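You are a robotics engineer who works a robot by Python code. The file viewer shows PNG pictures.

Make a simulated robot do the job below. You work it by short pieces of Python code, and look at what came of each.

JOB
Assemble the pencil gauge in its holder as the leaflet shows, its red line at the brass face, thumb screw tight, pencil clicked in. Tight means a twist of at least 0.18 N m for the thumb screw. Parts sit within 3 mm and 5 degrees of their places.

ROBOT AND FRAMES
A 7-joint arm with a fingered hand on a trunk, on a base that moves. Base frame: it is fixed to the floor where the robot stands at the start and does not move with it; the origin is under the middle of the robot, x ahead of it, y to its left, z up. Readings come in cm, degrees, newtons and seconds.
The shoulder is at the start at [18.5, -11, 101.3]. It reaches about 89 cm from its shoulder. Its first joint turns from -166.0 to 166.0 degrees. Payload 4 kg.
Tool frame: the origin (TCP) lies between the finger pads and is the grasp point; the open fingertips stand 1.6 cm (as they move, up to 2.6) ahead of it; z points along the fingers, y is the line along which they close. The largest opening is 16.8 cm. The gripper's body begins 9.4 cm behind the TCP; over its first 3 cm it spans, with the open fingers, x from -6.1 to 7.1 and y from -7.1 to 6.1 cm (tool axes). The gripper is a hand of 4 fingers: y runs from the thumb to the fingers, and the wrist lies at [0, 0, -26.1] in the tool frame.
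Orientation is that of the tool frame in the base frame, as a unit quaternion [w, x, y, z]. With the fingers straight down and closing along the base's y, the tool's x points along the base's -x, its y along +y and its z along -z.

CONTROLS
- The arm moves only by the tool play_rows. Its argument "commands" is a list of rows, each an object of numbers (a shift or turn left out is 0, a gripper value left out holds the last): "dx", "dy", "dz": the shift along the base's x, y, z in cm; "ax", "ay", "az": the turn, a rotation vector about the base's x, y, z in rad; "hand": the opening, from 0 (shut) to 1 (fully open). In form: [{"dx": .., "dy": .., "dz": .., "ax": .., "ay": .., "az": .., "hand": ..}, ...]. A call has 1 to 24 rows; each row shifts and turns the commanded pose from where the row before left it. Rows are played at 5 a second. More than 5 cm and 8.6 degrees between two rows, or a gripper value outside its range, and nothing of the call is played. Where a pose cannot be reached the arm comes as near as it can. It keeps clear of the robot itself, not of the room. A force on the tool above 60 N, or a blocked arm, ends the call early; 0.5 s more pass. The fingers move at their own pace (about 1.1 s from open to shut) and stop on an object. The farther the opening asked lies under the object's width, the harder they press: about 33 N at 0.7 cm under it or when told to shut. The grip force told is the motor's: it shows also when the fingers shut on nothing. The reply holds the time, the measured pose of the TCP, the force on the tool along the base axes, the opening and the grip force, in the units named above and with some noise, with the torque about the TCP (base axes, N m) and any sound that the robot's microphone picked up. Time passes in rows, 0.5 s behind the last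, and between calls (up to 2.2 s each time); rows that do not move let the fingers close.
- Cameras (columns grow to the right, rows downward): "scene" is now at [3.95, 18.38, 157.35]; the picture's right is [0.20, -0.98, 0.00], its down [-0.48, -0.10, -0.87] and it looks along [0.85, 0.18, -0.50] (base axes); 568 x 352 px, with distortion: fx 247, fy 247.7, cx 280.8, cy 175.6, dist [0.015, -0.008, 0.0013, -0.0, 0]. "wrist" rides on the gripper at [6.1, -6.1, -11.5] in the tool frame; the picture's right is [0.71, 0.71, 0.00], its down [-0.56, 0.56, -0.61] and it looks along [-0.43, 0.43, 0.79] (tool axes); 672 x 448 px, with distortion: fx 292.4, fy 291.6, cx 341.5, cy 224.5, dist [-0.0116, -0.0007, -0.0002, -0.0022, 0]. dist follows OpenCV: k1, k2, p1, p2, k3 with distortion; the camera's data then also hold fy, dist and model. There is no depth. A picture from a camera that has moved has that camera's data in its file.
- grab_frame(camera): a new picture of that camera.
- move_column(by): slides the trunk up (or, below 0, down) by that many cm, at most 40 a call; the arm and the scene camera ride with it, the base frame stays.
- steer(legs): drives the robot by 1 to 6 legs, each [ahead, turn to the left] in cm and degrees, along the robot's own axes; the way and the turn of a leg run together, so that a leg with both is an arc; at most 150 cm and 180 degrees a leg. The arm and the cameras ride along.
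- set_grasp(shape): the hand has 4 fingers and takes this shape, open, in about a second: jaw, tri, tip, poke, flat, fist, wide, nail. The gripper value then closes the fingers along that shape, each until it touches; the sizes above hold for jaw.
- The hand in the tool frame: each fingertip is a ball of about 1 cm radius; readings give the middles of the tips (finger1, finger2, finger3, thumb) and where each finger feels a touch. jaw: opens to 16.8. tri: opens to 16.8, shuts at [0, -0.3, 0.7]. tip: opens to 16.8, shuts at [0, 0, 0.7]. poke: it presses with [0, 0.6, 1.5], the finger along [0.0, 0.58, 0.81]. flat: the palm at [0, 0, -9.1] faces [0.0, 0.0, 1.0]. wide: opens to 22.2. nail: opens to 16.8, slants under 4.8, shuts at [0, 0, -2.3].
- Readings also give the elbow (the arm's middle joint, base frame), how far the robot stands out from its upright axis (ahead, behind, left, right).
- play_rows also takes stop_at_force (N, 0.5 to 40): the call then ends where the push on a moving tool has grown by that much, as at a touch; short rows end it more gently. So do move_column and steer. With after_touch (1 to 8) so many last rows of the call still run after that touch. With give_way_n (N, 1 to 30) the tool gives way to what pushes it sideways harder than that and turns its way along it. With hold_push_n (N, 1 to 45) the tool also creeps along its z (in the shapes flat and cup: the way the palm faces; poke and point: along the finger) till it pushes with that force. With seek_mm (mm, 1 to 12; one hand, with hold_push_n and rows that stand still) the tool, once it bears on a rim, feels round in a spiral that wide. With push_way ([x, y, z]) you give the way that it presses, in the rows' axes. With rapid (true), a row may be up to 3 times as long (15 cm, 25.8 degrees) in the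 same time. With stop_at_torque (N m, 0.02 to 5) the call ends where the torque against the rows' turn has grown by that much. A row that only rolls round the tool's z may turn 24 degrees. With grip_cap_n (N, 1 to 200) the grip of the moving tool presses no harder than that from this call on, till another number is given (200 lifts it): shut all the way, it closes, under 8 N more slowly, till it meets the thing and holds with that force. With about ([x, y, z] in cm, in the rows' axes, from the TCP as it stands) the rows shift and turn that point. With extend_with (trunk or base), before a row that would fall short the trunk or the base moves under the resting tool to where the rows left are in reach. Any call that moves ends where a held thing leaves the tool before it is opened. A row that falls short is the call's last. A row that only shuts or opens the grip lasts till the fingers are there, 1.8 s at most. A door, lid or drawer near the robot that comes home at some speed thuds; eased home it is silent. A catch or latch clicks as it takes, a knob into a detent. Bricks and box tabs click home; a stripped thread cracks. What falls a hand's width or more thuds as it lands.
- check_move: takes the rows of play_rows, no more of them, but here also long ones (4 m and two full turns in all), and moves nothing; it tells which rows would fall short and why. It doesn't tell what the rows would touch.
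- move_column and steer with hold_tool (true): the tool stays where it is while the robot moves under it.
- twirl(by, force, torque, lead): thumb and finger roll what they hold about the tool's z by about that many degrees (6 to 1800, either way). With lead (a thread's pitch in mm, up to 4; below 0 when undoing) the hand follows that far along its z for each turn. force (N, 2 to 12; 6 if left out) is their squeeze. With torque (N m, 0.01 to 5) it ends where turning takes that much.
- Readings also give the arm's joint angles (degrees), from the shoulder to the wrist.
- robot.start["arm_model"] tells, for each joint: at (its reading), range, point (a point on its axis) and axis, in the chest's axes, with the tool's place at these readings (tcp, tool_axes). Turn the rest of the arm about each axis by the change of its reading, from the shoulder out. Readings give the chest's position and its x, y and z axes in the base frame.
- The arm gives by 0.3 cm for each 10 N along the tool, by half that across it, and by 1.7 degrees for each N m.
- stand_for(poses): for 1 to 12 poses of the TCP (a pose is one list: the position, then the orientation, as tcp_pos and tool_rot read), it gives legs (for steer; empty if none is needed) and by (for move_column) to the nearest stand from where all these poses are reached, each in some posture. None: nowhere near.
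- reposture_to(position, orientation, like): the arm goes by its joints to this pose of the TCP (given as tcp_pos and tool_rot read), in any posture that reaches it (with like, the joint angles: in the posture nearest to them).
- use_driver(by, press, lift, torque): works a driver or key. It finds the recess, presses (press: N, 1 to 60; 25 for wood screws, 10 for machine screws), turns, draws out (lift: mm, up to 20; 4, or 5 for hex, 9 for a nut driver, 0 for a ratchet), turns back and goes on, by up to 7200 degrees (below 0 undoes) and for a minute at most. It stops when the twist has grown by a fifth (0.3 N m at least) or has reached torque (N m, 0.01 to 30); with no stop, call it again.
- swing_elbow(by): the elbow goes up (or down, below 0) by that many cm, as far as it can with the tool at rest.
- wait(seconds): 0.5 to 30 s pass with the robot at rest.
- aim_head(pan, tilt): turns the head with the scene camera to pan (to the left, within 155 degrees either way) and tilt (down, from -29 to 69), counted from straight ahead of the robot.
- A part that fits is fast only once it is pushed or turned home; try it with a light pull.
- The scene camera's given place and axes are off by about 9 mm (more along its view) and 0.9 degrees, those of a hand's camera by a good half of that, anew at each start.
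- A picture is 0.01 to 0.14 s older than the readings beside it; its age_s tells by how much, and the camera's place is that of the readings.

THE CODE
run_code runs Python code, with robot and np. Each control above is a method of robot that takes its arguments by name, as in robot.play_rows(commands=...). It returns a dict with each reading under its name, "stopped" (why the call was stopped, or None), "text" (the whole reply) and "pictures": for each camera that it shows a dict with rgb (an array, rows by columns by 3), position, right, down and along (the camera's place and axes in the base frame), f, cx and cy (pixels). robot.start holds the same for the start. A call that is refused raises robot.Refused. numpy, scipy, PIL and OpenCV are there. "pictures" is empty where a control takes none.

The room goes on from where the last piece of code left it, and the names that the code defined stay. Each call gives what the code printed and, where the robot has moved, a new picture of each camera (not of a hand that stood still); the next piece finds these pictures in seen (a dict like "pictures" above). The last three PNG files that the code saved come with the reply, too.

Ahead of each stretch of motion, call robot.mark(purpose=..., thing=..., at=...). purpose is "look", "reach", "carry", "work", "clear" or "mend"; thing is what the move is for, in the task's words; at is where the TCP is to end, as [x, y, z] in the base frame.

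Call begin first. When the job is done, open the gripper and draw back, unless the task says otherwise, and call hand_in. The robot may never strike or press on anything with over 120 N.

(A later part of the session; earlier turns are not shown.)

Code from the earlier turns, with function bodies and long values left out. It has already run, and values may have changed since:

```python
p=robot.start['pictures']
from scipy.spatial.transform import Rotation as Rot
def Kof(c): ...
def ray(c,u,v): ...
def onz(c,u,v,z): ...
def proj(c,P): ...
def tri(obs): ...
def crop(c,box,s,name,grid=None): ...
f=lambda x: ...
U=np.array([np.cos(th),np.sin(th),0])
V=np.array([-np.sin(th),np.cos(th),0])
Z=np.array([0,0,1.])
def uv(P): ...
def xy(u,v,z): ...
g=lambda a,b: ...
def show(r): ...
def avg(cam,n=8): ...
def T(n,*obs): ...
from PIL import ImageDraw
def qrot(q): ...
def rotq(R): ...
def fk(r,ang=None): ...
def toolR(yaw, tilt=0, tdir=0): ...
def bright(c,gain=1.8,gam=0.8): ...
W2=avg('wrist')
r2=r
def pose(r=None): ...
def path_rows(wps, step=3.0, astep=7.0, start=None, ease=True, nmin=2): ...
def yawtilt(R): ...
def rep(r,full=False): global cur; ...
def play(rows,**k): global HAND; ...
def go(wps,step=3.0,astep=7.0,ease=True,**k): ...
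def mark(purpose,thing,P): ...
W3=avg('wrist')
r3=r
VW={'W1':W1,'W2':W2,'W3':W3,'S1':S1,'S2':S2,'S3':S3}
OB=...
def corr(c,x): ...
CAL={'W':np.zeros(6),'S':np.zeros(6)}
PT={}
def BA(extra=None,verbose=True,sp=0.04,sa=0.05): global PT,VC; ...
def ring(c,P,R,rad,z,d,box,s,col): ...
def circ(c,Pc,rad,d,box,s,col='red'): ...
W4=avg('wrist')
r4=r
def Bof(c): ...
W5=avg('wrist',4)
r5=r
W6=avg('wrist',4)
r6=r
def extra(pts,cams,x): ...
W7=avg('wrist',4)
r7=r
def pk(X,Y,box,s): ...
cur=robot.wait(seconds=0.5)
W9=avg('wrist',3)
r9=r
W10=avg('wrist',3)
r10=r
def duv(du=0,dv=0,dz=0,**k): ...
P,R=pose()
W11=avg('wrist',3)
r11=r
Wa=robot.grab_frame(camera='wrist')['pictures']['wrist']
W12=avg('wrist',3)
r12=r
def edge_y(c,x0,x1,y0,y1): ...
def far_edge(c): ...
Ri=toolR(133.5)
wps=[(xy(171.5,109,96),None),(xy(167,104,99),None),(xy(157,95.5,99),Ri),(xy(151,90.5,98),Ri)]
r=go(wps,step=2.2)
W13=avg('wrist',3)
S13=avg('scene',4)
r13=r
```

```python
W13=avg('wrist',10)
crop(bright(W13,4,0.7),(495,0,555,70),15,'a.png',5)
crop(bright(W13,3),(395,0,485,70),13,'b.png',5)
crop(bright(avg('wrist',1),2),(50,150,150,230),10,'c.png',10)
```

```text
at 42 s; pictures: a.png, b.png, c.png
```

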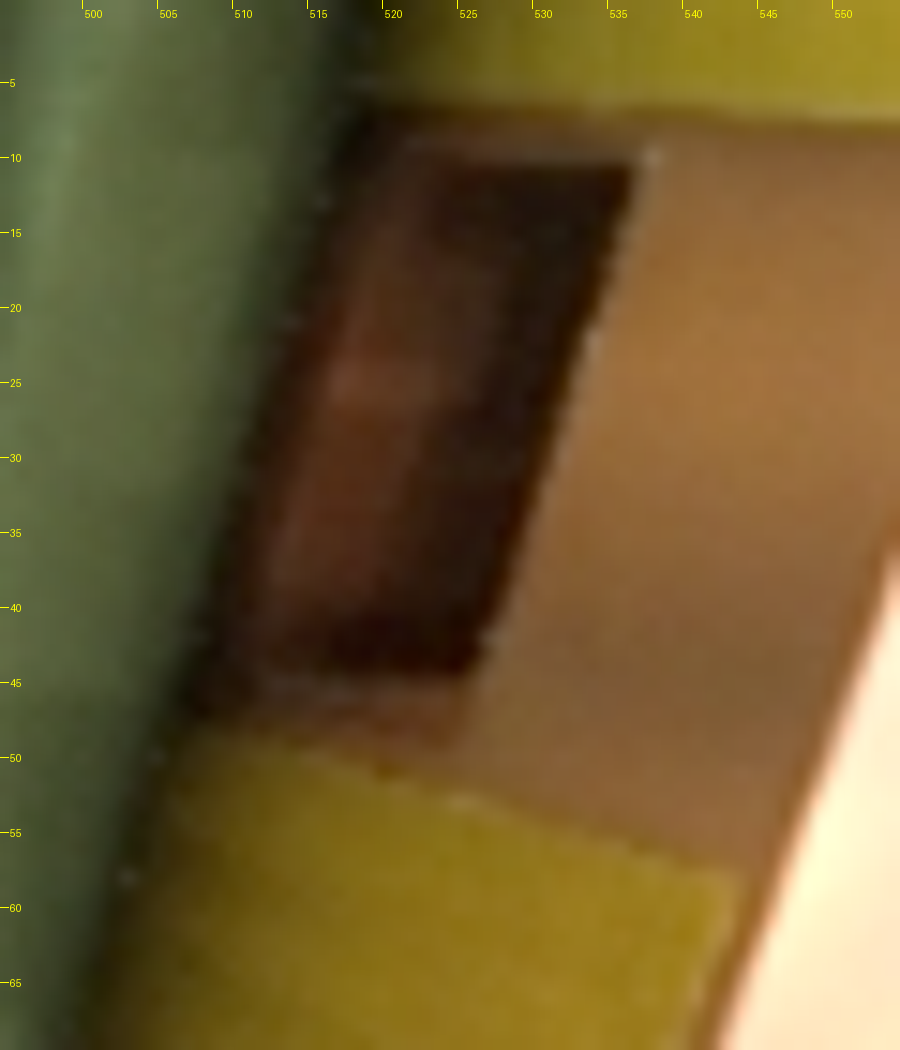

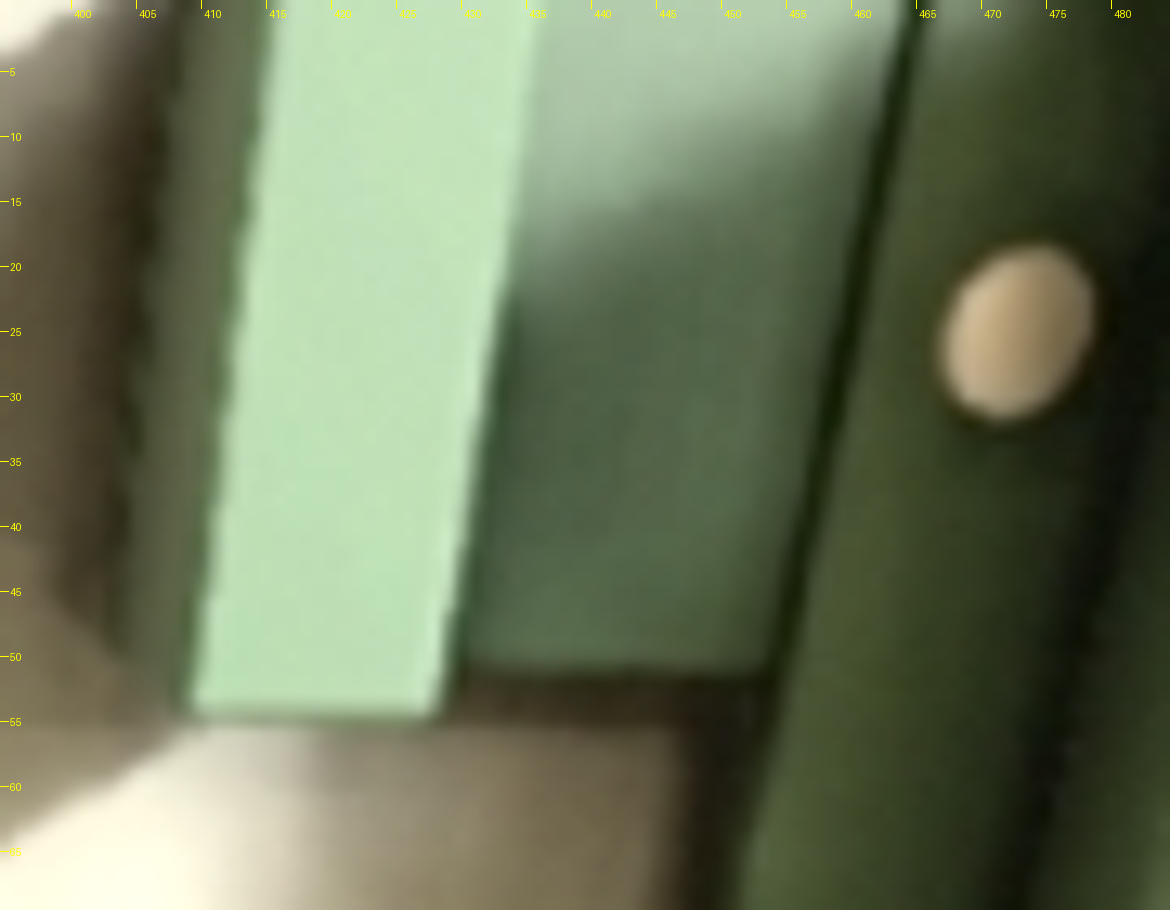

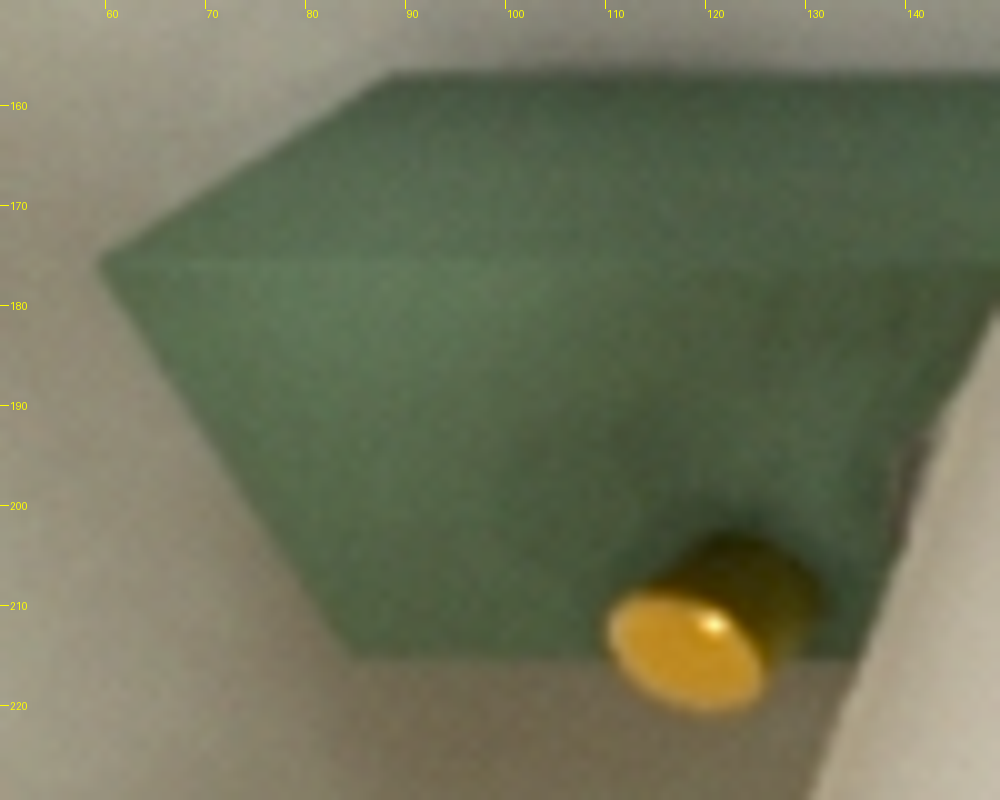

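```python
VW['W13']=W13
OB['W13']=dict(shole=(584.1,34.1),sfr=(533.7,93.7),sfl=(583.8,94.3),sh=(472.8,25.1),pfr=(409,54.6),pfl=(428.4,54.7),rtnr=(59.2,175.7),rtfr=(85.2,215.5),rbnr=(88.7,156.6),pad=(118.1,214.7))
OB['W3']['rbnr']=(260.2,23.6)
extra0=extra
def extra(pts,cams,x): return extra0(pts,cams,x)+[(pts['rbnr'][2]-85.1)/.1,(pts['redn'][2]-pts['redb'][2]-1.8)/.05]
BA(extra,sp=0.06,sa=0.1)
def onplane(c,u,v,P0,n):
    o,d=ray(c,u,v);return o+d*((P0-o)@n)/(d@n)
c=VC['W13']
ya=np.radians(-1.6);A=np.cos(ya)*U+np.sin(ya)*V;Bv=np.cross(Z,A)
for n,px in dict(tn=(536.9,10.5),tf=(526.2,44.5),tf2=(524.5,50),bn=(521,9),bf=(510,46),bm=(515.5,25),brass_n=(535,6.7),brass_f=(525,53),brass_ft=(543.5,58.3),edge=(567.8,0),seam=(498,76)).items(): print(n,uv(onplane(c,*px,PT['sfr'],A)))
```

```text
W [-0.26  0.07  0.2   0.15  0.21 -0.38] [0.12 0.13 0.1  0.16 0.11 0.13] S [-0.08  0.22  0.78 -0.59  0.44  1.09] [0.4  0.42 0.41 0.31 0.28 0.28] cost 35.699489451771896 131
W3 rms 0.29 {}
W2 rms 0.31 {}
W1 rms 0.41 {}
S3 rms 0.29 {}
S2 rms 0.36 {}
S1 rms 0.34 {}
W4 rms 0.29 {}
W5 rms 0.28 {}
W6 rms 0.24 {}
W13 rms 0.16 {}
bbnr [182.89 118.41  85.09] [0.17 0.16 0.09]
bcorner [185.9  122.85  85.1 ] [0.17 0.16 0.1 ]
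bhole [180.66 119.2   86.94] [0.15 0.13 0.1 ]
btfr [182.99 120.22  86.72] [0.67 0.55 0.76]
btnr [182.85 118.33  86.91] [0.66 0.51 0.77]
pad [169.74  95.72  89.69] [0.13 0.11 0.1 ]
pencil [160.28  94.9   95.1 ] [0.12 0.13 0.11]
pfl [145.16  84.85  87.43] [0.15 0.14 0.15]
pfr [146.43  84.82  87.43] [0.14 0.14 0.15]
pnl [145.12  81.74  87.42] [0.15 0.14 0.15]
pnr [146.31  81.7   87.42] [0.15 0.14 0.15]
rbnl [157.81  92.96  85.11] [0.13 0.13 0.08]
rbnr [173.69  92.51  85.09] [0.14 0.11 0.08]
redb [176.59 118.52  85.13] [0.14 0.13 0.08]
redf [176.63 120.23  86.95] [0.14 0.13 0.09]
redn [176.59 118.54  86.94] [0.14 0.13 0.08]
rtfl [157.88  96.94  88.54] [0.13 0.13 0.09]
rtfr [173.87  96.54  88.53] [0.14 0.12 0.09]
rtnl [157.79  92.95  88.53] [0.13 0.13 0.09]
rtnr [173.75  92.58  88.54] [0.14 0.11 0.09]
screw [165.84  94.7   90.03] [0.13 0.12 0.21]
sfl [137.03  86.38  91.75] [0.16 0.15 0.14]
sfr [139.94  86.31  91.76] [0.15 0.15 0.14]
sh [142.    83.37  85.75] [0.15 0.14 0.18]
shole [138.4   83.45  91.76] [0.16 0.15 0.14]
snl [136.93  80.64  91.74] [0.17 0.16 0.14]
snr [139.78  80.7   91.72] [0.16 0.15 0.14]
t20 [178.73 119.11  86.93] [0.14 0.13 0.1 ]
t70 [173.73 119.26  86.94] [0.14 0.13 0.1 ]
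tn [139.84  82.51  89.22]
tf [139.88  84.16  89.26]
tf2 [139.89  84.44  89.27]
bn [139.84  82.48  87.36]
bf [139.89  84.44  87.36]
bm [139.86  83.3   87.27]
brass_n [139.83  82.34  88.89]
brass_f [139.9   84.58  89.44]
brass_ft [139.9   84.57  91.46]
edge [139.82  82.03  91.71]
seam [139.94  86.31  86.94]
at 42 s; pictures: none, as the robot has not moved
```

```python
pairs=[(robot.start,p['wrist']),(r2,W2),(r3,W3),(r4,W4),(r5,W5),(r6,W6),(r7,W7),(r9,W9),(r10,W10),(r11,W11),(r12,W12),(r13,W13)]
mp=[];mr=[]
for rr,cc in pairs:
    P,R=pose(rr);mp.append(R.T@(np.array(cc['position'])-P));mr.append(R.T@Bof(cc))
mp=np.array(mp);print(mp.mean(0),mp.std(0),np.median(mp,0))
MR=Rot.from_matrix(np.array(mr)).mean().as_matrix();print(MR*100,[round(float(np.degrees(Rot.from_matrix(m@MR.T).magnitude())),2) for m in mr])
MP=np.array([6.06,-6.06,-11.46])
def toolfromcam(c):
    R=Bof(c)@MR.T;return np.array(c['position'])-R@MP,R
def camat(P,R,rgb=None):
    B=R@MR;c=dict(W13);c.update(position=P+R@MP,right=B[:,0],down=B[:,1],along=B[:,2],rgb=rgb);return corr(c,CAL['W'])
for rr,cc in pairs[-5:]:
    P,R=toolfromcam(cc);print(uv(P),yawtilt(R),uv(rr['tcp_pos']),yawtilt(pose(rr)[1]))
# beam in the tool frame, from the picture on the bench
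P11=(toolfromcam(W11)[0]+pose(r11)[0])/2;R11=Rot.from_matrix([toolfromcam(W11)[1],pose(r11)[1]]).mean().as_matrix()
c=camat(P11,R11)
for z in (86.9,):
    F=[onz(c,x+4.5,y,z) for x,y in zip((245,265,340,415,445),far_edge(W11))];print([uv(x) for x in F])
    N=onz(c,345,206.2,z);print(uv(N),uv(onz(c,346,187.3,85.1)))
    t=[onz(c,*px,z) for px in [(281.3,219),(408.4,219)]];print('6cm=',np.linalg.norm(t[0]-t[1]))
    red=onz(c,326.6,221,z)
e=F[0]-F[-1];print('yaw',np.degrees(np.arctan2(uv(e)[1],uv(e)[0])),'tool',yawtilt(R11))
```

```text
[  6.07  -6.01 -11.44] [0.07 0.09 0.08] [  6.06  -5.98 -11.43]
[[ 70.74 -55.8  -43.38]
 [ 70.68  55.76  43.54]
 [ -0.11 -61.46  78.89]] [0.21, 0.12, 0.09, 0.11, 0.02, 0.08, 0.11, 0.11, 0.15, 0.09, 0.07, 0.09]
[173.52 112.58  88.75] [142.78  -0.09  -0.15] [173.61 112.55  88.61] [142.85  -0.12  -0.23]
[173.56 112.35  86.77] [142.7   -0.15  -0.1 ] [173.48 112.43  86.83] [142.74  -0.03  -0.16]
[173.49 112.51  86.58] [142.82  -0.06  -0.09] [173.55 112.4   86.68] [142.74  -0.09  -0.07]
[173.64 112.42  88.61] [142.74  -0.07  -0.21] [173.68 112.51  88.55] [142.74  -0.03  -0.16]
[150.83  90.3   98.04] [133.27   0.11  -0.03] [150.77  90.18  98.06] [133.26   0.06  -0.1 ]
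[array([178.08, 114.06,  86.9 ]), array([177.1 , 113.93,  86.9 ]), array([173.43, 113.39,  86.9 ]), array([169.76, 112.82,  86.9 ]), array([168.28, 112.6 ,  86.9 ])]
[173.68 111.6   86.9 ] [173.6  111.65  85.1 ]
6cm= 6.007744314086875
yaw 8.437497617734781 tool [142.78  -0.07  -0.08]
at 42 s; pictures: none, as the robot has not moved
```

```python
ya=np.radians(-1.45);A=np.cos(ya)*U+np.sin(ya)*V;Bv=np.cross(Z,A)
M0=xy(139.87,83.46,88.3)
Ri=toolR(132.9)
def sync():
    # best estimate of the present pose: mean of reading and the camera's pose data
    global cur
    c=robot.grab_frame(camera='wrist')['pictures']['wrist'];P1,R1=toolfromcam(c);P0,R0=pose()
    cur=dict(cur);cur['tcp_pos']=(P0+P1)/2;cur['tool_rot']=rotq(Rot.from_matrix([R0,R1]).mean().as_matrix());return pose()
def rel(P): d=np.array(P)-M0;return np.array([d@A,d@Bv,d[2]])
def at(a,b,z): return M0+a*A+b*Bv+z*Z
sync()
mark('carry','beam',at(11,-0.04,0.7))
r=go([(at(11.3,0.6,4.5),Ri),(at(11,-0.04,1.3),Ri)],step=2.0)
P,R=sync();print(rel(P),yawtilt(R))
W14=avg('wrist',3);S14=avg('scene',10);r14=r
print(far_edge(W14))
c=corr(S14,CAL['S']);box=(270,215,370,285);s=13
im=crop(bright(S14,1.8),box,s,'a.png',10);d=ImageDraw.Draw(im)
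def poly(c,Ps,d,box,s,col): d.line([tuple((x+.5-np.array(box[:2]))*s) for x in proj(c,Ps)],fill=col)
b0=rel(P)+[0,0.04,-0.63]
poly(c,[at(*(b0+x)) for x in [(-4,.9,.9),(-9.98,.9,.9),(-9.98,-.9,.9),(-4,-.9,.9),(-4,-.9,-.9),(-9.98,-.9,-.9),(-9.98,-.9,.9)]],d,box,s,'red')
poly(c,[PT[n] for n in ('sfl','sfr','snr','snl','sfl')],d,box,s,'red');poly(c,[PT[n] for n in ('pfl','pfr','pnr','pnl','pfl')],d,box,s,'yellow')
im.save('a.png')
```

```text
t 44.5 tcp [150.81  83.39  89.5 ] yaw,lean u,v [133.26   0.06  -0.1 ] F [ 0.44 -0.7   0.6 ] M [ 0.03 -0.03  0.01] w 3.75 gf 15.0 stopped None
    fingertips: [[2.33, -0.02, 0.37], [0.0, 2.22, 0.44], [-2.16, -0.13, 0.36], [0.02, -2.18, 0.43]]
    touch: [[1.84, 0.52, 0.34], [0.45, 1.59, 0.35], [-1.66, -0.48, 0.4], [-0.53, -1.81, 0.4]]
    joint angles: [53.6, -89.5, 2.6, 137.5, 0.0, 40.0, -11.5]
    joints allow a turn about the tool's z of: [180.0, -160.0]
    stops so far: 1
    elbow [161.95  65.45 135.18] chest [150.    46.47 109.22]
[10.98  0.17  1.24] [133.31   0.15  -0.03]
[236.37 236.2  235.92 235.8  235.86]
at 44 s; pictures: scene, wrist, a.png
```

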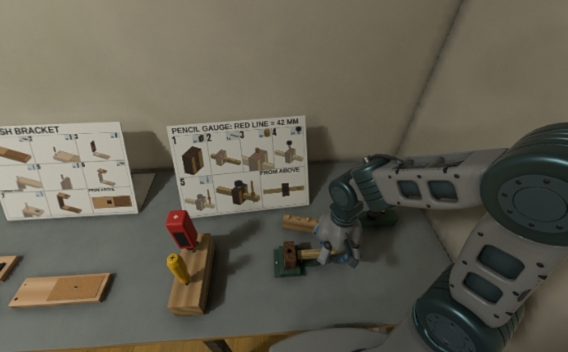

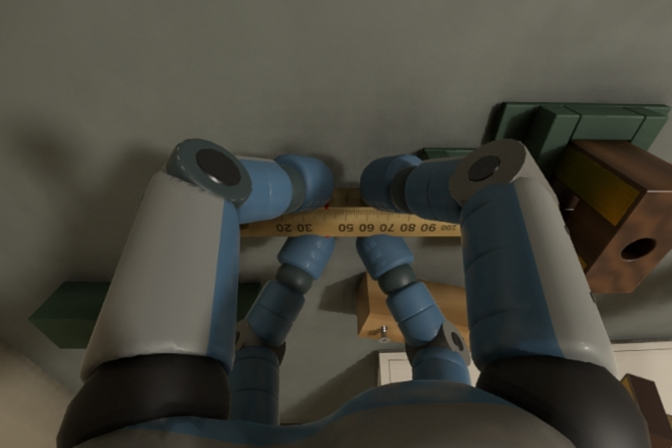

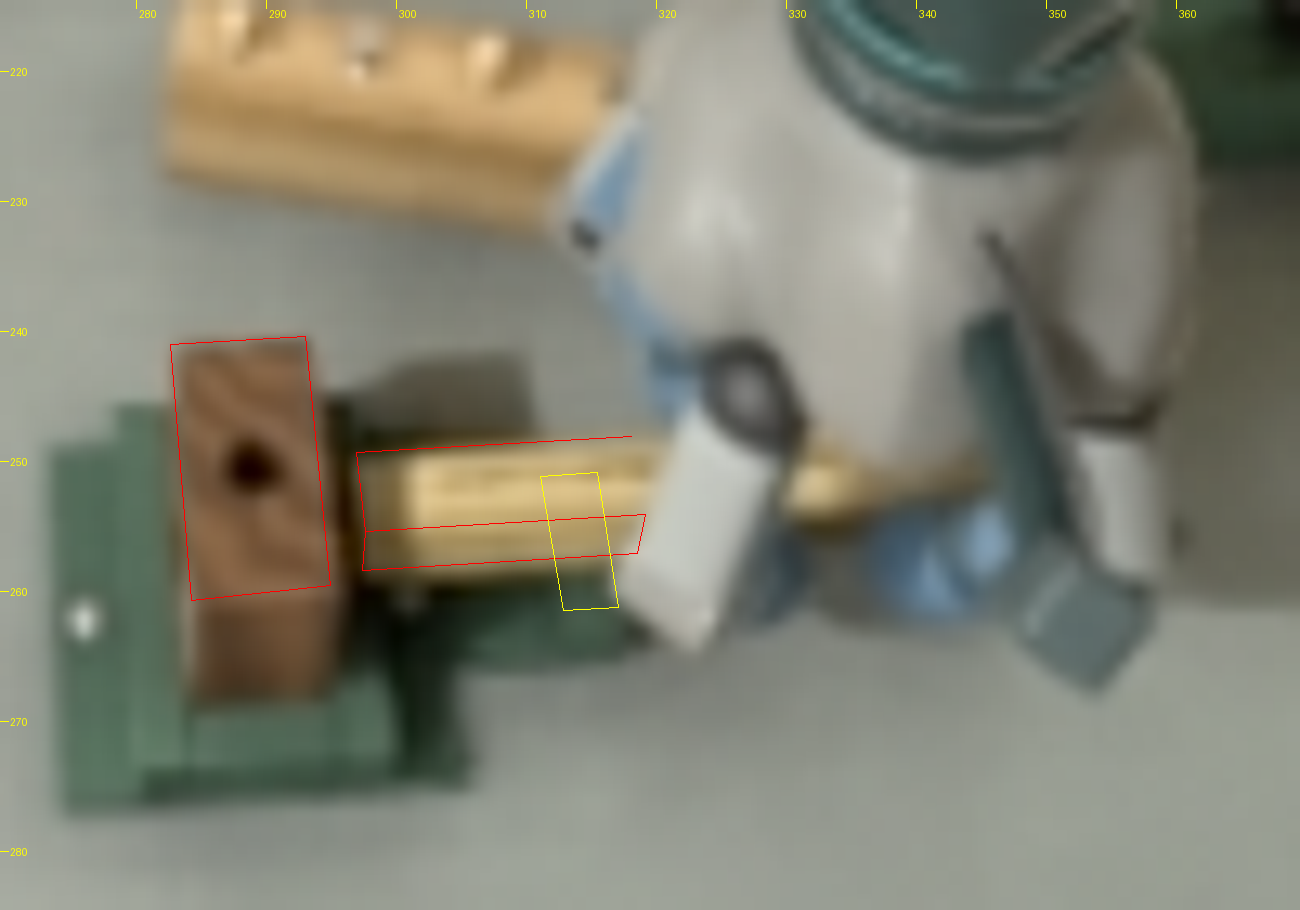

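```python
W14=avg('wrist',8)
box=(540,95,672,305);s=6
im=crop(bright(W14,2.5,.7),box,s,'a.png',10)
c=corr(W14,CAL['W'])
print({n:proj(c,PT[n])[0] for n in ('shole','snr','snl','sfl','sfr','pnr','pnl','rtnr','rtfr','rbnr')})
print(proj(c,[at(0,-.96,.96),at(0,-.96,-.96),at(1,-.9,1.4)]))
crop(bright(W14,3,.7),(550,180,600,230),18,'b.png',5)
crop(bright(W14,2.5,.7),(15,270,115,360),9,'c.png',10)
```

```text
{'shole': array([637.61, 246.69]), 'snr': array([643.87, 191.56]), 'snl': array([719.9 , 189.47]), 'sfl': array([629.14, 290.58]), 'sfr': array([571.1 , 290.78]), 'pnr': array([435.09, 165.77]), 'pnl': array([458.59, 166.08]), 'rtnr': array([ 30.95, 316.22]), 'rtfr': array([ 62.38, 345.36]), 'rbnr': array([ 66.11, 279.55])}
[[577.95 196.88]
 [554.91 177.24]
 [562.16 202.92]]
at 44 s; pictures: a.png, b.png, c.png
```

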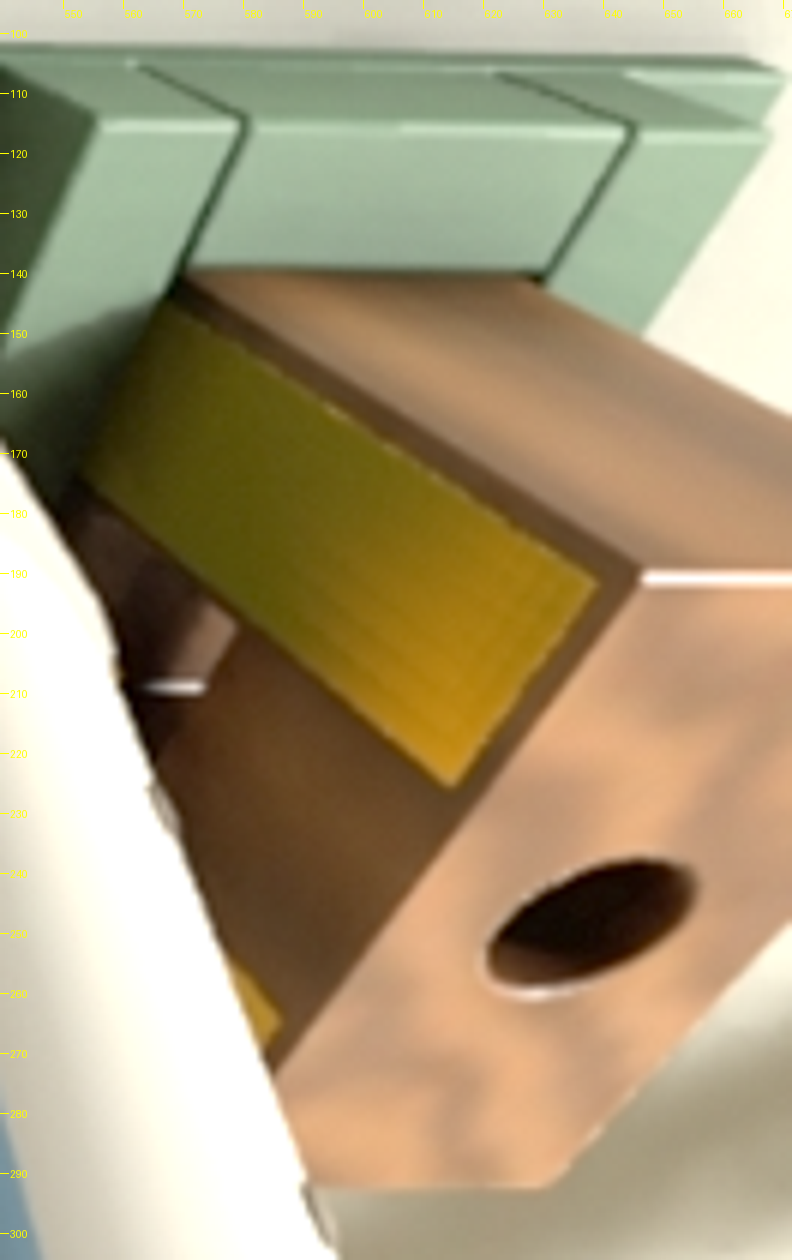

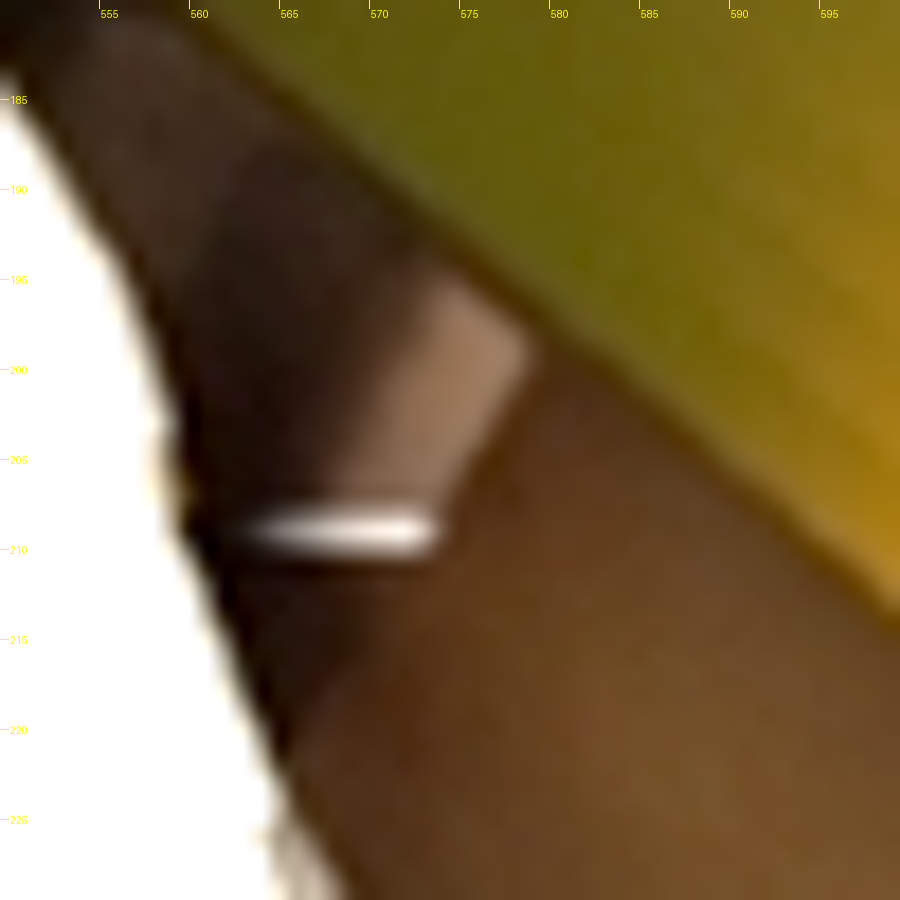

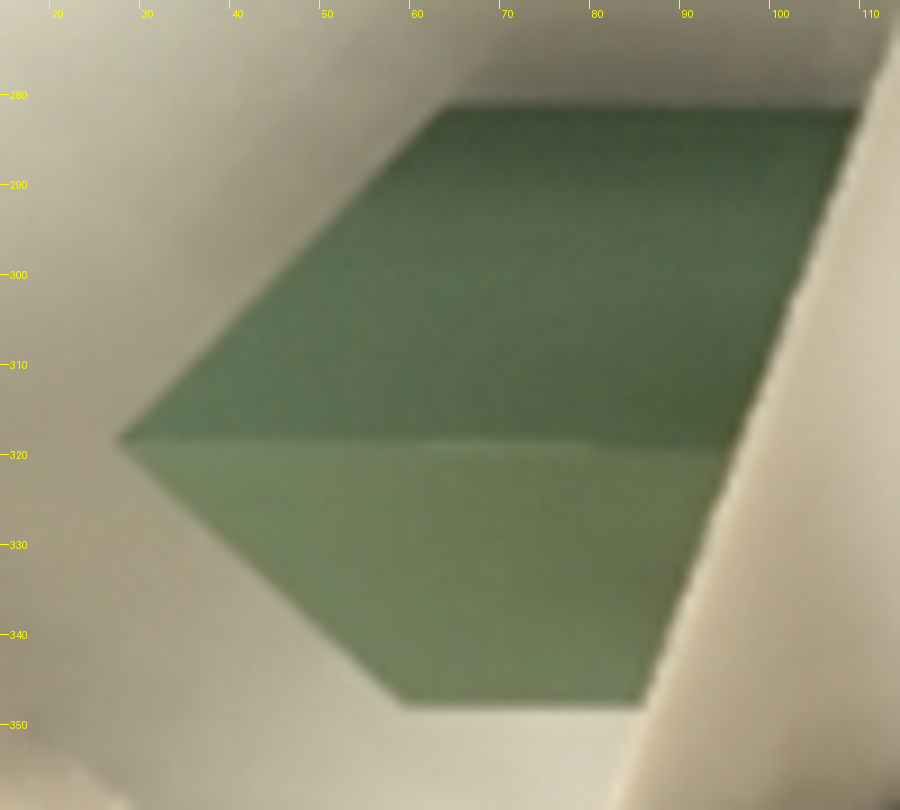

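```python
VW['W14']=W14
OB['W14']=dict(shole=(638,248.3),snr=(647,189.8),sfl=(630.7,292.7),rtnr=(27.3,318.4),rtfr=(59.5,348.2),rbnr=(63.9,281.1),mtn=(579.5,198.5),bft=(586.7,265.2))
OB['W13'].update(mtn=(536.9,10.5),bft=(543.5,58.3))
BA(extra,verbose=False,sp=0.06,sa=0.08)
for n in ('shole','snr','sfr','sfl','snl','mtn','bft','pnr','pfr','pnl','pfl','sh'): print(n,rel(PT[n]))
# tool pose implied by the adjusted camera
def toolfromVC(v):
    c=VC[v];B=Bof(c)@Rot.from_rotvec(np.radians(CAL['W'][3:])).as_matrix().T
    return toolfromcam(dict(position=c['position']-B@CAL['W'][:3],right=B[:,0],down=B[:,1],along=B[:,2]))
P,R=toolfromVC('W14');print('BA tool',rel(P),yawtilt(R),'cam',rel(toolfromcam(W14)[0]),'read',rel(pose()[0]))
c=camat(P11,R11)
for z in (86.9,):
    F=[onz(c,x+4.5,y,z) for x,y in zip((245,265,340,415,445),far_edge(W11))];N=onz(c,345,206.2,z)
    t=[onz(c,*px,z) for px in [(281.3,219),(408.4,219)]];print('6cm=',np.linalg.norm(t[0]-t[1]))
e=F[0]-F[-1];e/=np.linalg.norm(e);n_=np.cross(Z,e);w=(F[2]-N)@n_;print('w',w)
red=onz(c,326.6,221,86.9);red=red-n_*((red-N)@n_-w/2)-0.9*Z
RED_T=R11.T@(red-P11);AX_T=R11.T@e;print(RED_T,AX_T)
def beam(P,R): 
    return rel(P+R@(RED_T-10.9*AX_T)),rel(P+R@RED_T)
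print(beam(P,R))
```

```text
W [-0.29  0.07  0.23  0.27  0.24 -0.42] [0.11 0.12 0.1  0.14 0.1  0.1 ] S [-0.02  0.23  0.87 -0.62  0.45  1.06] [0.39 0.42 0.39 0.3  0.28 0.26] cost 45.83099514103968 145
W3 rms 0.29 {}
W2 rms 0.43 {'snr': array([ 1.3 , -0.51])}
W1 rms 0.37 {}
S3 rms 0.27 {}
S2 rms 0.33 {}
S1 rms 0.33 {}
W4 rms 0.29 {}
W5 rms 0.29 {}
W6 rms 0.25 {}
W13 rms 0.28 {}
W14 rms 0.31 {}
shole [-1.37 -0.08  3.48]
snr [ 0.02 -2.87  3.4 ]
sfr [0.09 2.81 3.48]
sfl [-2.83  2.81  3.47]
snl [-2.77 -2.94  3.47]
mtn [ 0.1  -1.    1.05]
bft [0.2  1.05 3.37]
pnr [ 6.56 -1.63 -0.86]
pfr [ 6.59  1.49 -0.85]
pnl [ 5.36 -1.63 -0.86]
pfl [ 5.33  1.49 -0.85]
sh [ 2.21 -0.07 -2.54]
BA tool [10.99  0.15  1.19] [133.34   0.21  -0.02] cam [11.01  0.14  1.28] read [10.98  0.17  1.24]
6cm= 5.987686071436627
w 1.8000343889351145
[-0.66 -0.65  0.63] [-0.72 -0.7  -0.  ]
(array([1.02, 0.07, 0.51]), array([11.92,  0.16,  0.56]))
at 44 s; pictures: none, as the robot has not moved
```

```python
def dab(a=0,b=0,z=0,**k):
    d=a*A+b*Bv; return dict(dx=float(d[0]),dy=float(d[1]),dz=float(z),**k)
mark('work','beam',at(6.2,0,0.75))
r=play([dab(-0.2,-0.09,-0.28),dab(-0.3,-0.04,-0.16),dab(-0.3),dab(-0.3),dab(-0.3),dab(-0.4),dab(-0.4)],stop_at_force=3)
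P,R=sync();print(beam(P,R),yawtilt(R))
Wx=avg('wrist',3);print(far_edge(Wx))
```

```text
t 46.4 tcp [148.67  83.43  89.12] yaw,lean u,v [133.37   0.     0.  ] F [ 0.47 -0.16 -0.1 ] M [-0.02  0.07  0.06] w 3.75 gf 14.9 stopped None
    fingertips: [[2.33, -0.02, 0.37], [0.0, 2.22, 0.44], [-2.16, -0.13, 0.36], [0.02, -2.18, 0.43]]
    touch: [[1.76, 0.47, 0.33], [0.53, 1.76, 0.42], [-1.69, -0.49, 0.34], [-0.49, -1.84, 0.4]]
    joint angles: [50.9, -90.7, 3.9, 137.0, -0.1, 39.2, -7.6]
    joints allow a turn about the tool's z of: [180.0, -160.0]
    stops so far: 1
    elbow [160.9   66.54 135.26] chest [149.98  46.49 109.22]
(array([-1.19,  0.02,  0.19]), array([9.71, 0.13, 0.22])) [133.39   0.03  -0.01]
[236.23 236.21 236.18 236.27 236.28]
at 46 s; pictures: scene, wrist
```

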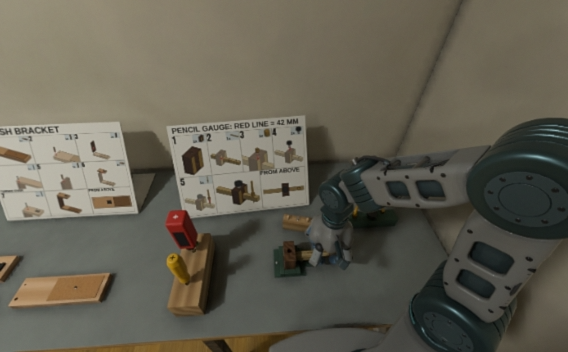

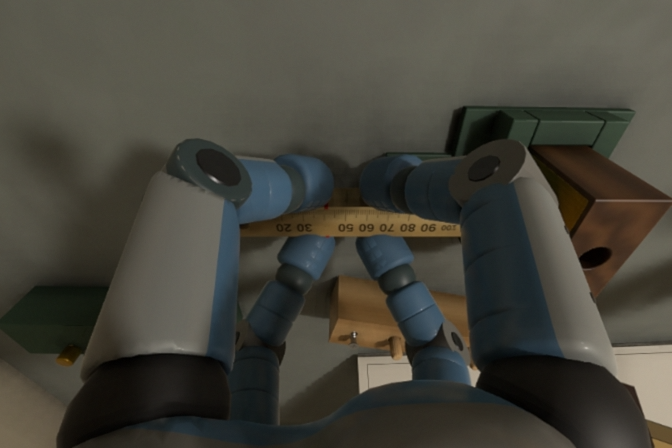

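```python
r=play([dab(-0.4,-0.08,0),dab(-0.5,-0.05,0),dab(-0.5,0,-0.03),dab(-0.5,0,-0.03),dab(-0.5),dab(-0.5),dab(-0.5),dab(-0.3),dict(),dict()],stop_at_force=5)
P,R=sync();print(beam(P,R),yawtilt(R))
W15=avg('wrist',3);print(far_edge(W15));S15=avg('scene',6)
crop(bright(S15,1.8),(260,215,360,285),13,'a.png',10)
```

```text
t 48.9 tcp [144.91  83.26  89.15] yaw,lean u,v [133.37  -0.1   -0.06] F [-0.13 -0.89  0.1 ] M [ 0.03  0.05 -0.01] w 3.75 gf 14.3 stopped None
    mean force: [0.16, -0.02, 0.54]
    fingertips: [[2.15, -0.11, 0.35], [0.04, 2.16, 0.38], [-2.16, -0.13, 0.36], [0.02, -2.18, 0.43]]
    touch: [[1.74, 0.5, 0.44], [0.58, 1.82, 0.4], [-1.7, -0.5, 0.4], [-0.5, -1.78, 0.41]]
    joint angles: [46.1, -92.0, 5.6, 134.8, -0.2, 39.6, -1.3]
    joints allow a turn about the tool's z of: [170.0, -170.0]
    stops so far: 1
    elbow [158.98  67.64 135.09] chest [149.96  46.5  109.22]
(array([-4.97, -0.11,  0.23]), array([ 5.93, -0.02,  0.23])) [133.32  -0.08  -0.03]
[236.45 236.33 236.3  236.15 247.58]
at 49 s; pictures: scene, wrist, a.png
```

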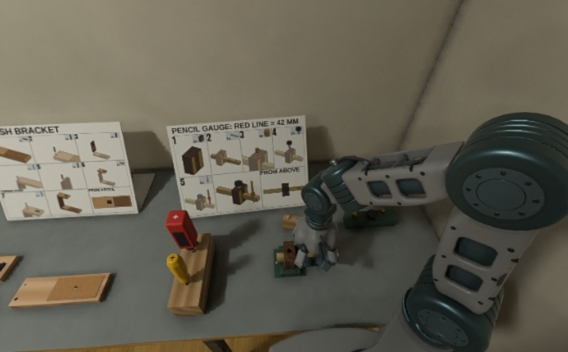

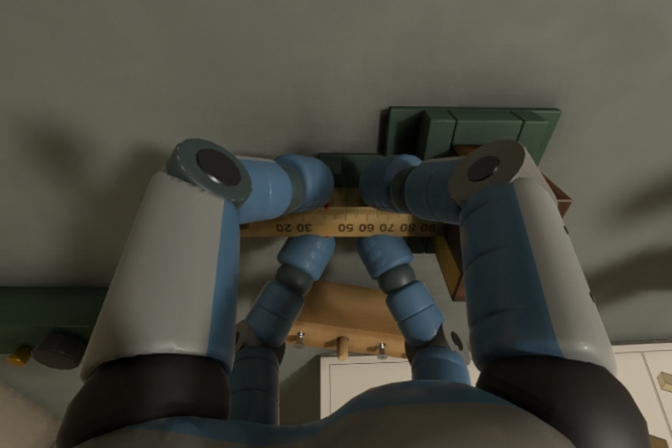

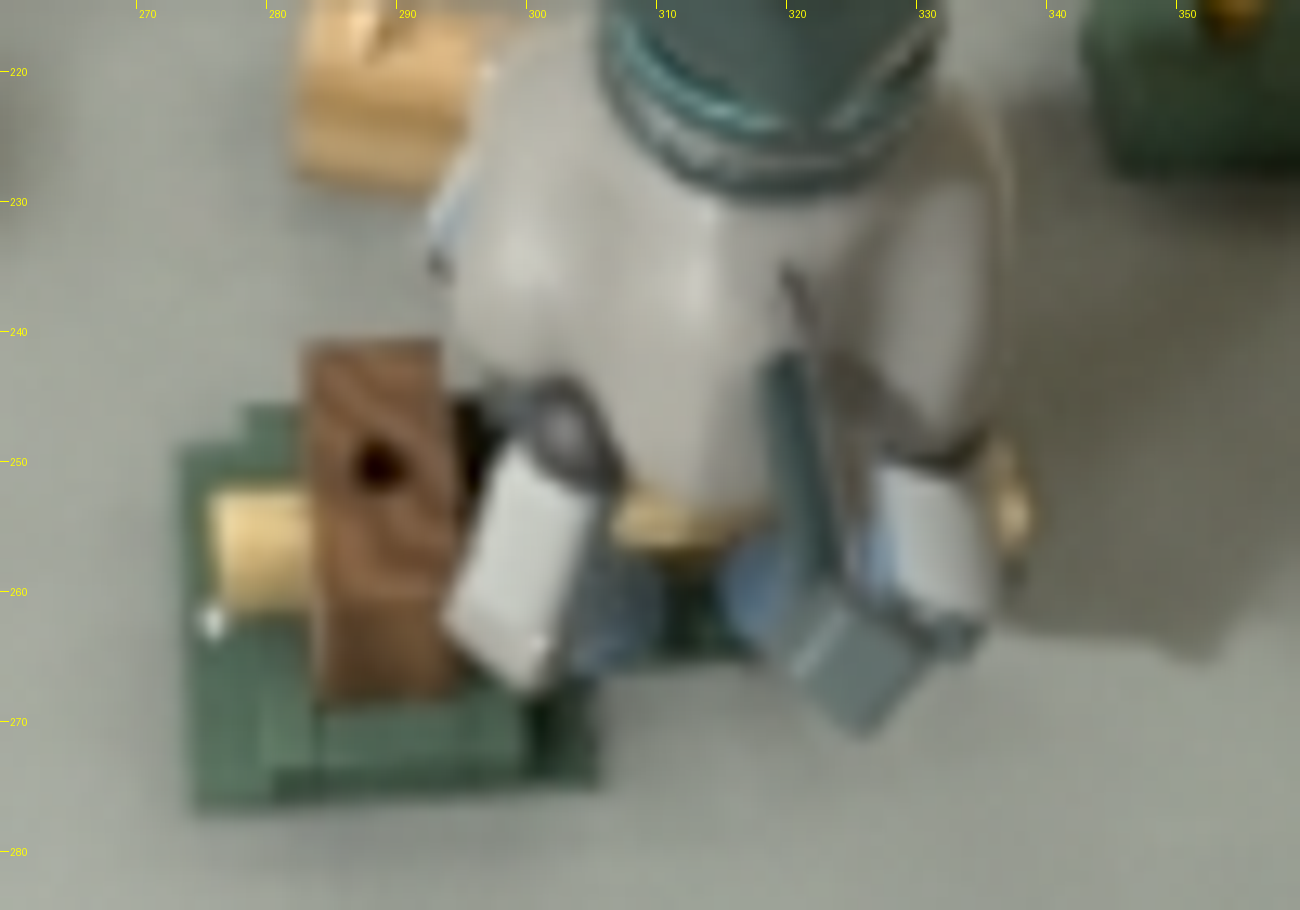

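```python
mark('clear','beam',at(16,0,1.0))
r=play([dab(0,0,-0.08,hand=0.29),dab(0.6,0,0.3),dab(1.6),dab(2.4),dab(2.4),dab(2.2,0,-0.05),dab(1.3,0,0,hand=0.22),dab(0.4,0,0,hand=0.05),dict()])
P,R=sync();print(rel(P),yawtilt(R))
W16=avg('wrist',3);S16=avg('scene',10);r16=r
crop(bright(S16,1.8),(260,215,360,285),13,'a.png',10)
crop(bright(W16,1.8),(330,130,672,320),4,'b.png',10)
```

```text
t 51.8 tcp [155.88  82.89  89.18] yaw,lean u,v [133.26   0.06  -0.1 ] F [0.19 0.06 0.1 ] M [0.01 0.   0.04] w 1.19 gf 4.7 stopped None
    fingertips: [[1.13, 0.01, 0.51], [-0.03, 1.34, 0.48], [-1.26, -0.07, 0.46], [0.0, -1.26, 0.59]]
    joint angles: [58.3, -84.4, 0.3, 141.1, -0.1, 38.7, -21.1]
    joints allow a turn about the tool's z of: [190.0, -150.0]
    stops so far: 1
    elbow [163.78  63.78 135.48] chest [149.96  46.5  109.22]
[16.03 -0.15  0.91] [133.29   0.08  -0.1 ]
at 52 s; pictures: scene, wrist, a.png, b.png
```

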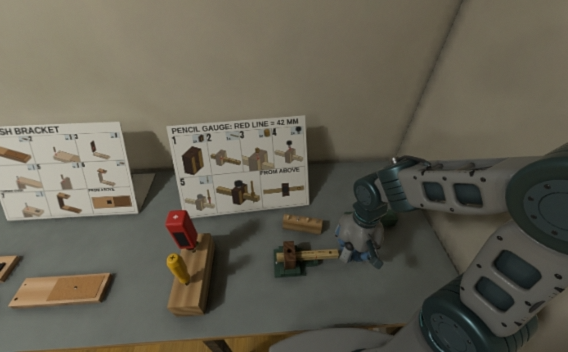

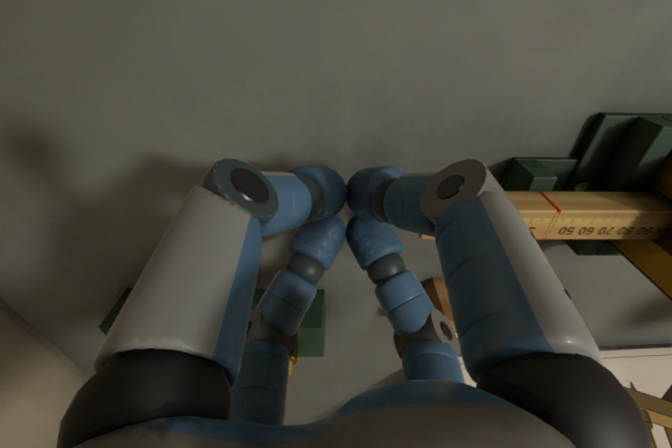

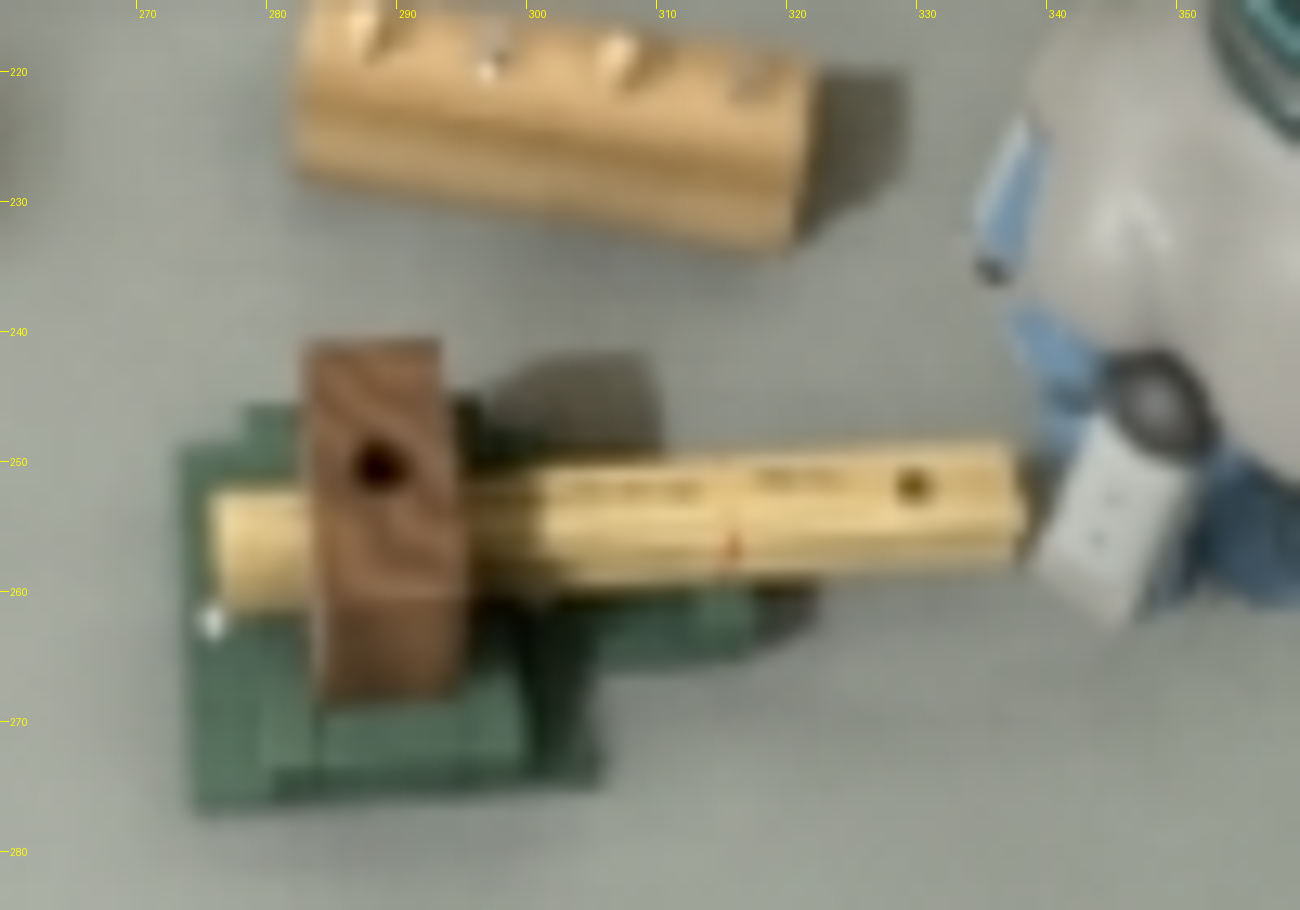

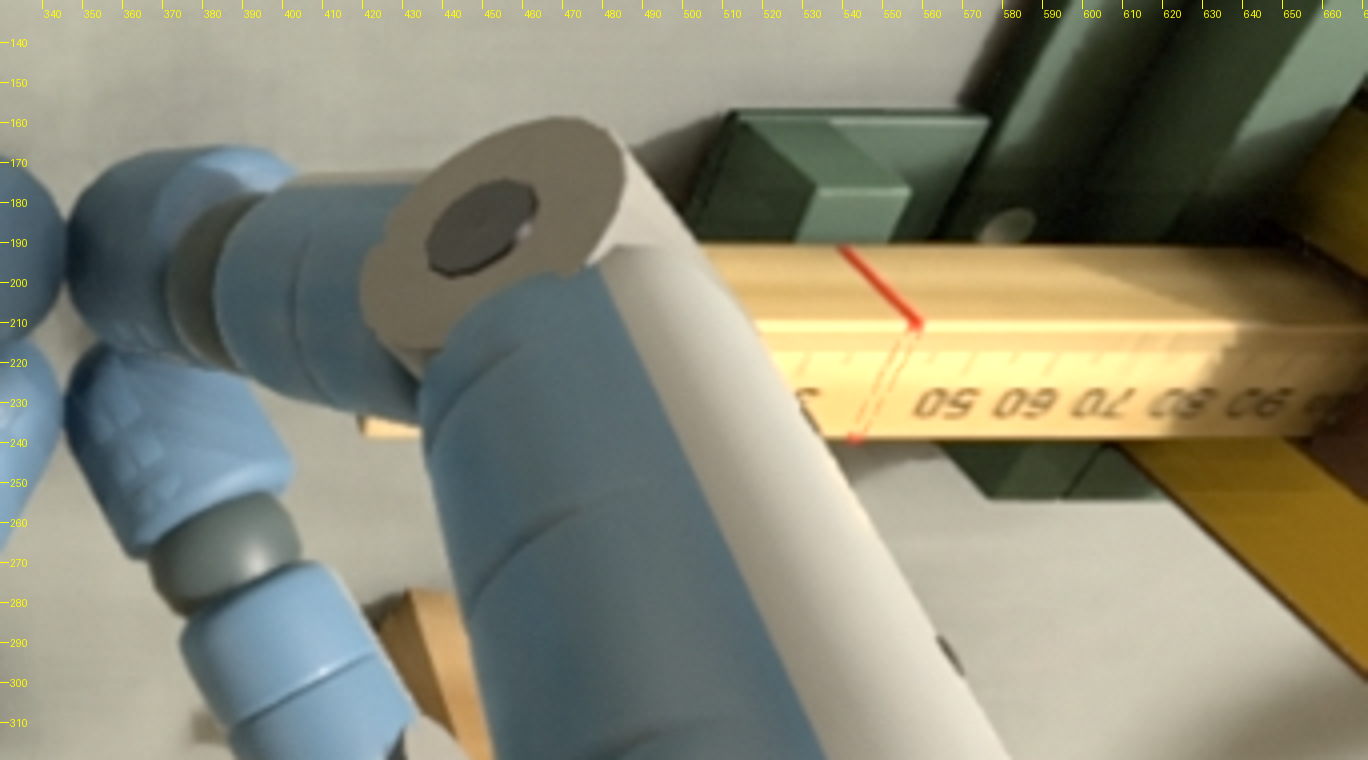

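```python
c=camat(*pose())
zt=M0[2]+0.95
for n,px in dict(rn=(558.3,210.2),rf=(542.8,239),end=(419.3,238.3)).items(): print(n,rel(onz(c,*px,zt)))
print('brass/top far',rel(onz(c,651,238.7,zt)))
mark('work','beam',at(8.2,-0.06,0.9))
r=play([dab(-0.8,0.09),dab(-0.7),dab(-0.5),dab(-0.5)]+[dab(-0.6)]*6+[dab(-0.3),dict(),dict()],stop_at_force=8)
P,R=sync();print(rel(P),yawtilt(R))
W17=avg('wrist',3);S17=avg('scene',10);r17=r
crop(bright(W17,2.2),(470,150,610,270),9,'b.png',10)
```

```text
rn [ 5.96 -0.72  0.95]
rf [5.94 1.07 0.95]
end [12.3   1.05  0.95]
brass/top far [0.24 1.03 0.95]
t 55.0 tcp [149.58  83.24  89.3 ] yaw,lean u,v [133.26   0.06  -0.1 ] F [0.22 0.28 0.  ] M [-0.01 -0.03  0.02] w 1.2 gf 15.1 stopped None
    mean force: [0.13, 0.06, -0.15]
    fingertips: [[0.86, 0.06, 0.35], [0.09, 1.01, 0.37], [-1.06, 0.03, 0.33], [0.04, -1.01, 0.44]]
    joint angles: [53.2, -91.5, 3.6, 136.5, -0.1, 40.0, -9.0]
    joints allow a turn about the tool's z of: [180.0, -160.0]
    stops so far: 1
    elbow [161.59  65.91 134.99] chest [150.05  46.49 109.09]
[9.68 0.01 0.93] [133.25   0.08  -0.09]
at 55 s; pictures: scene, wrist, b.png
```

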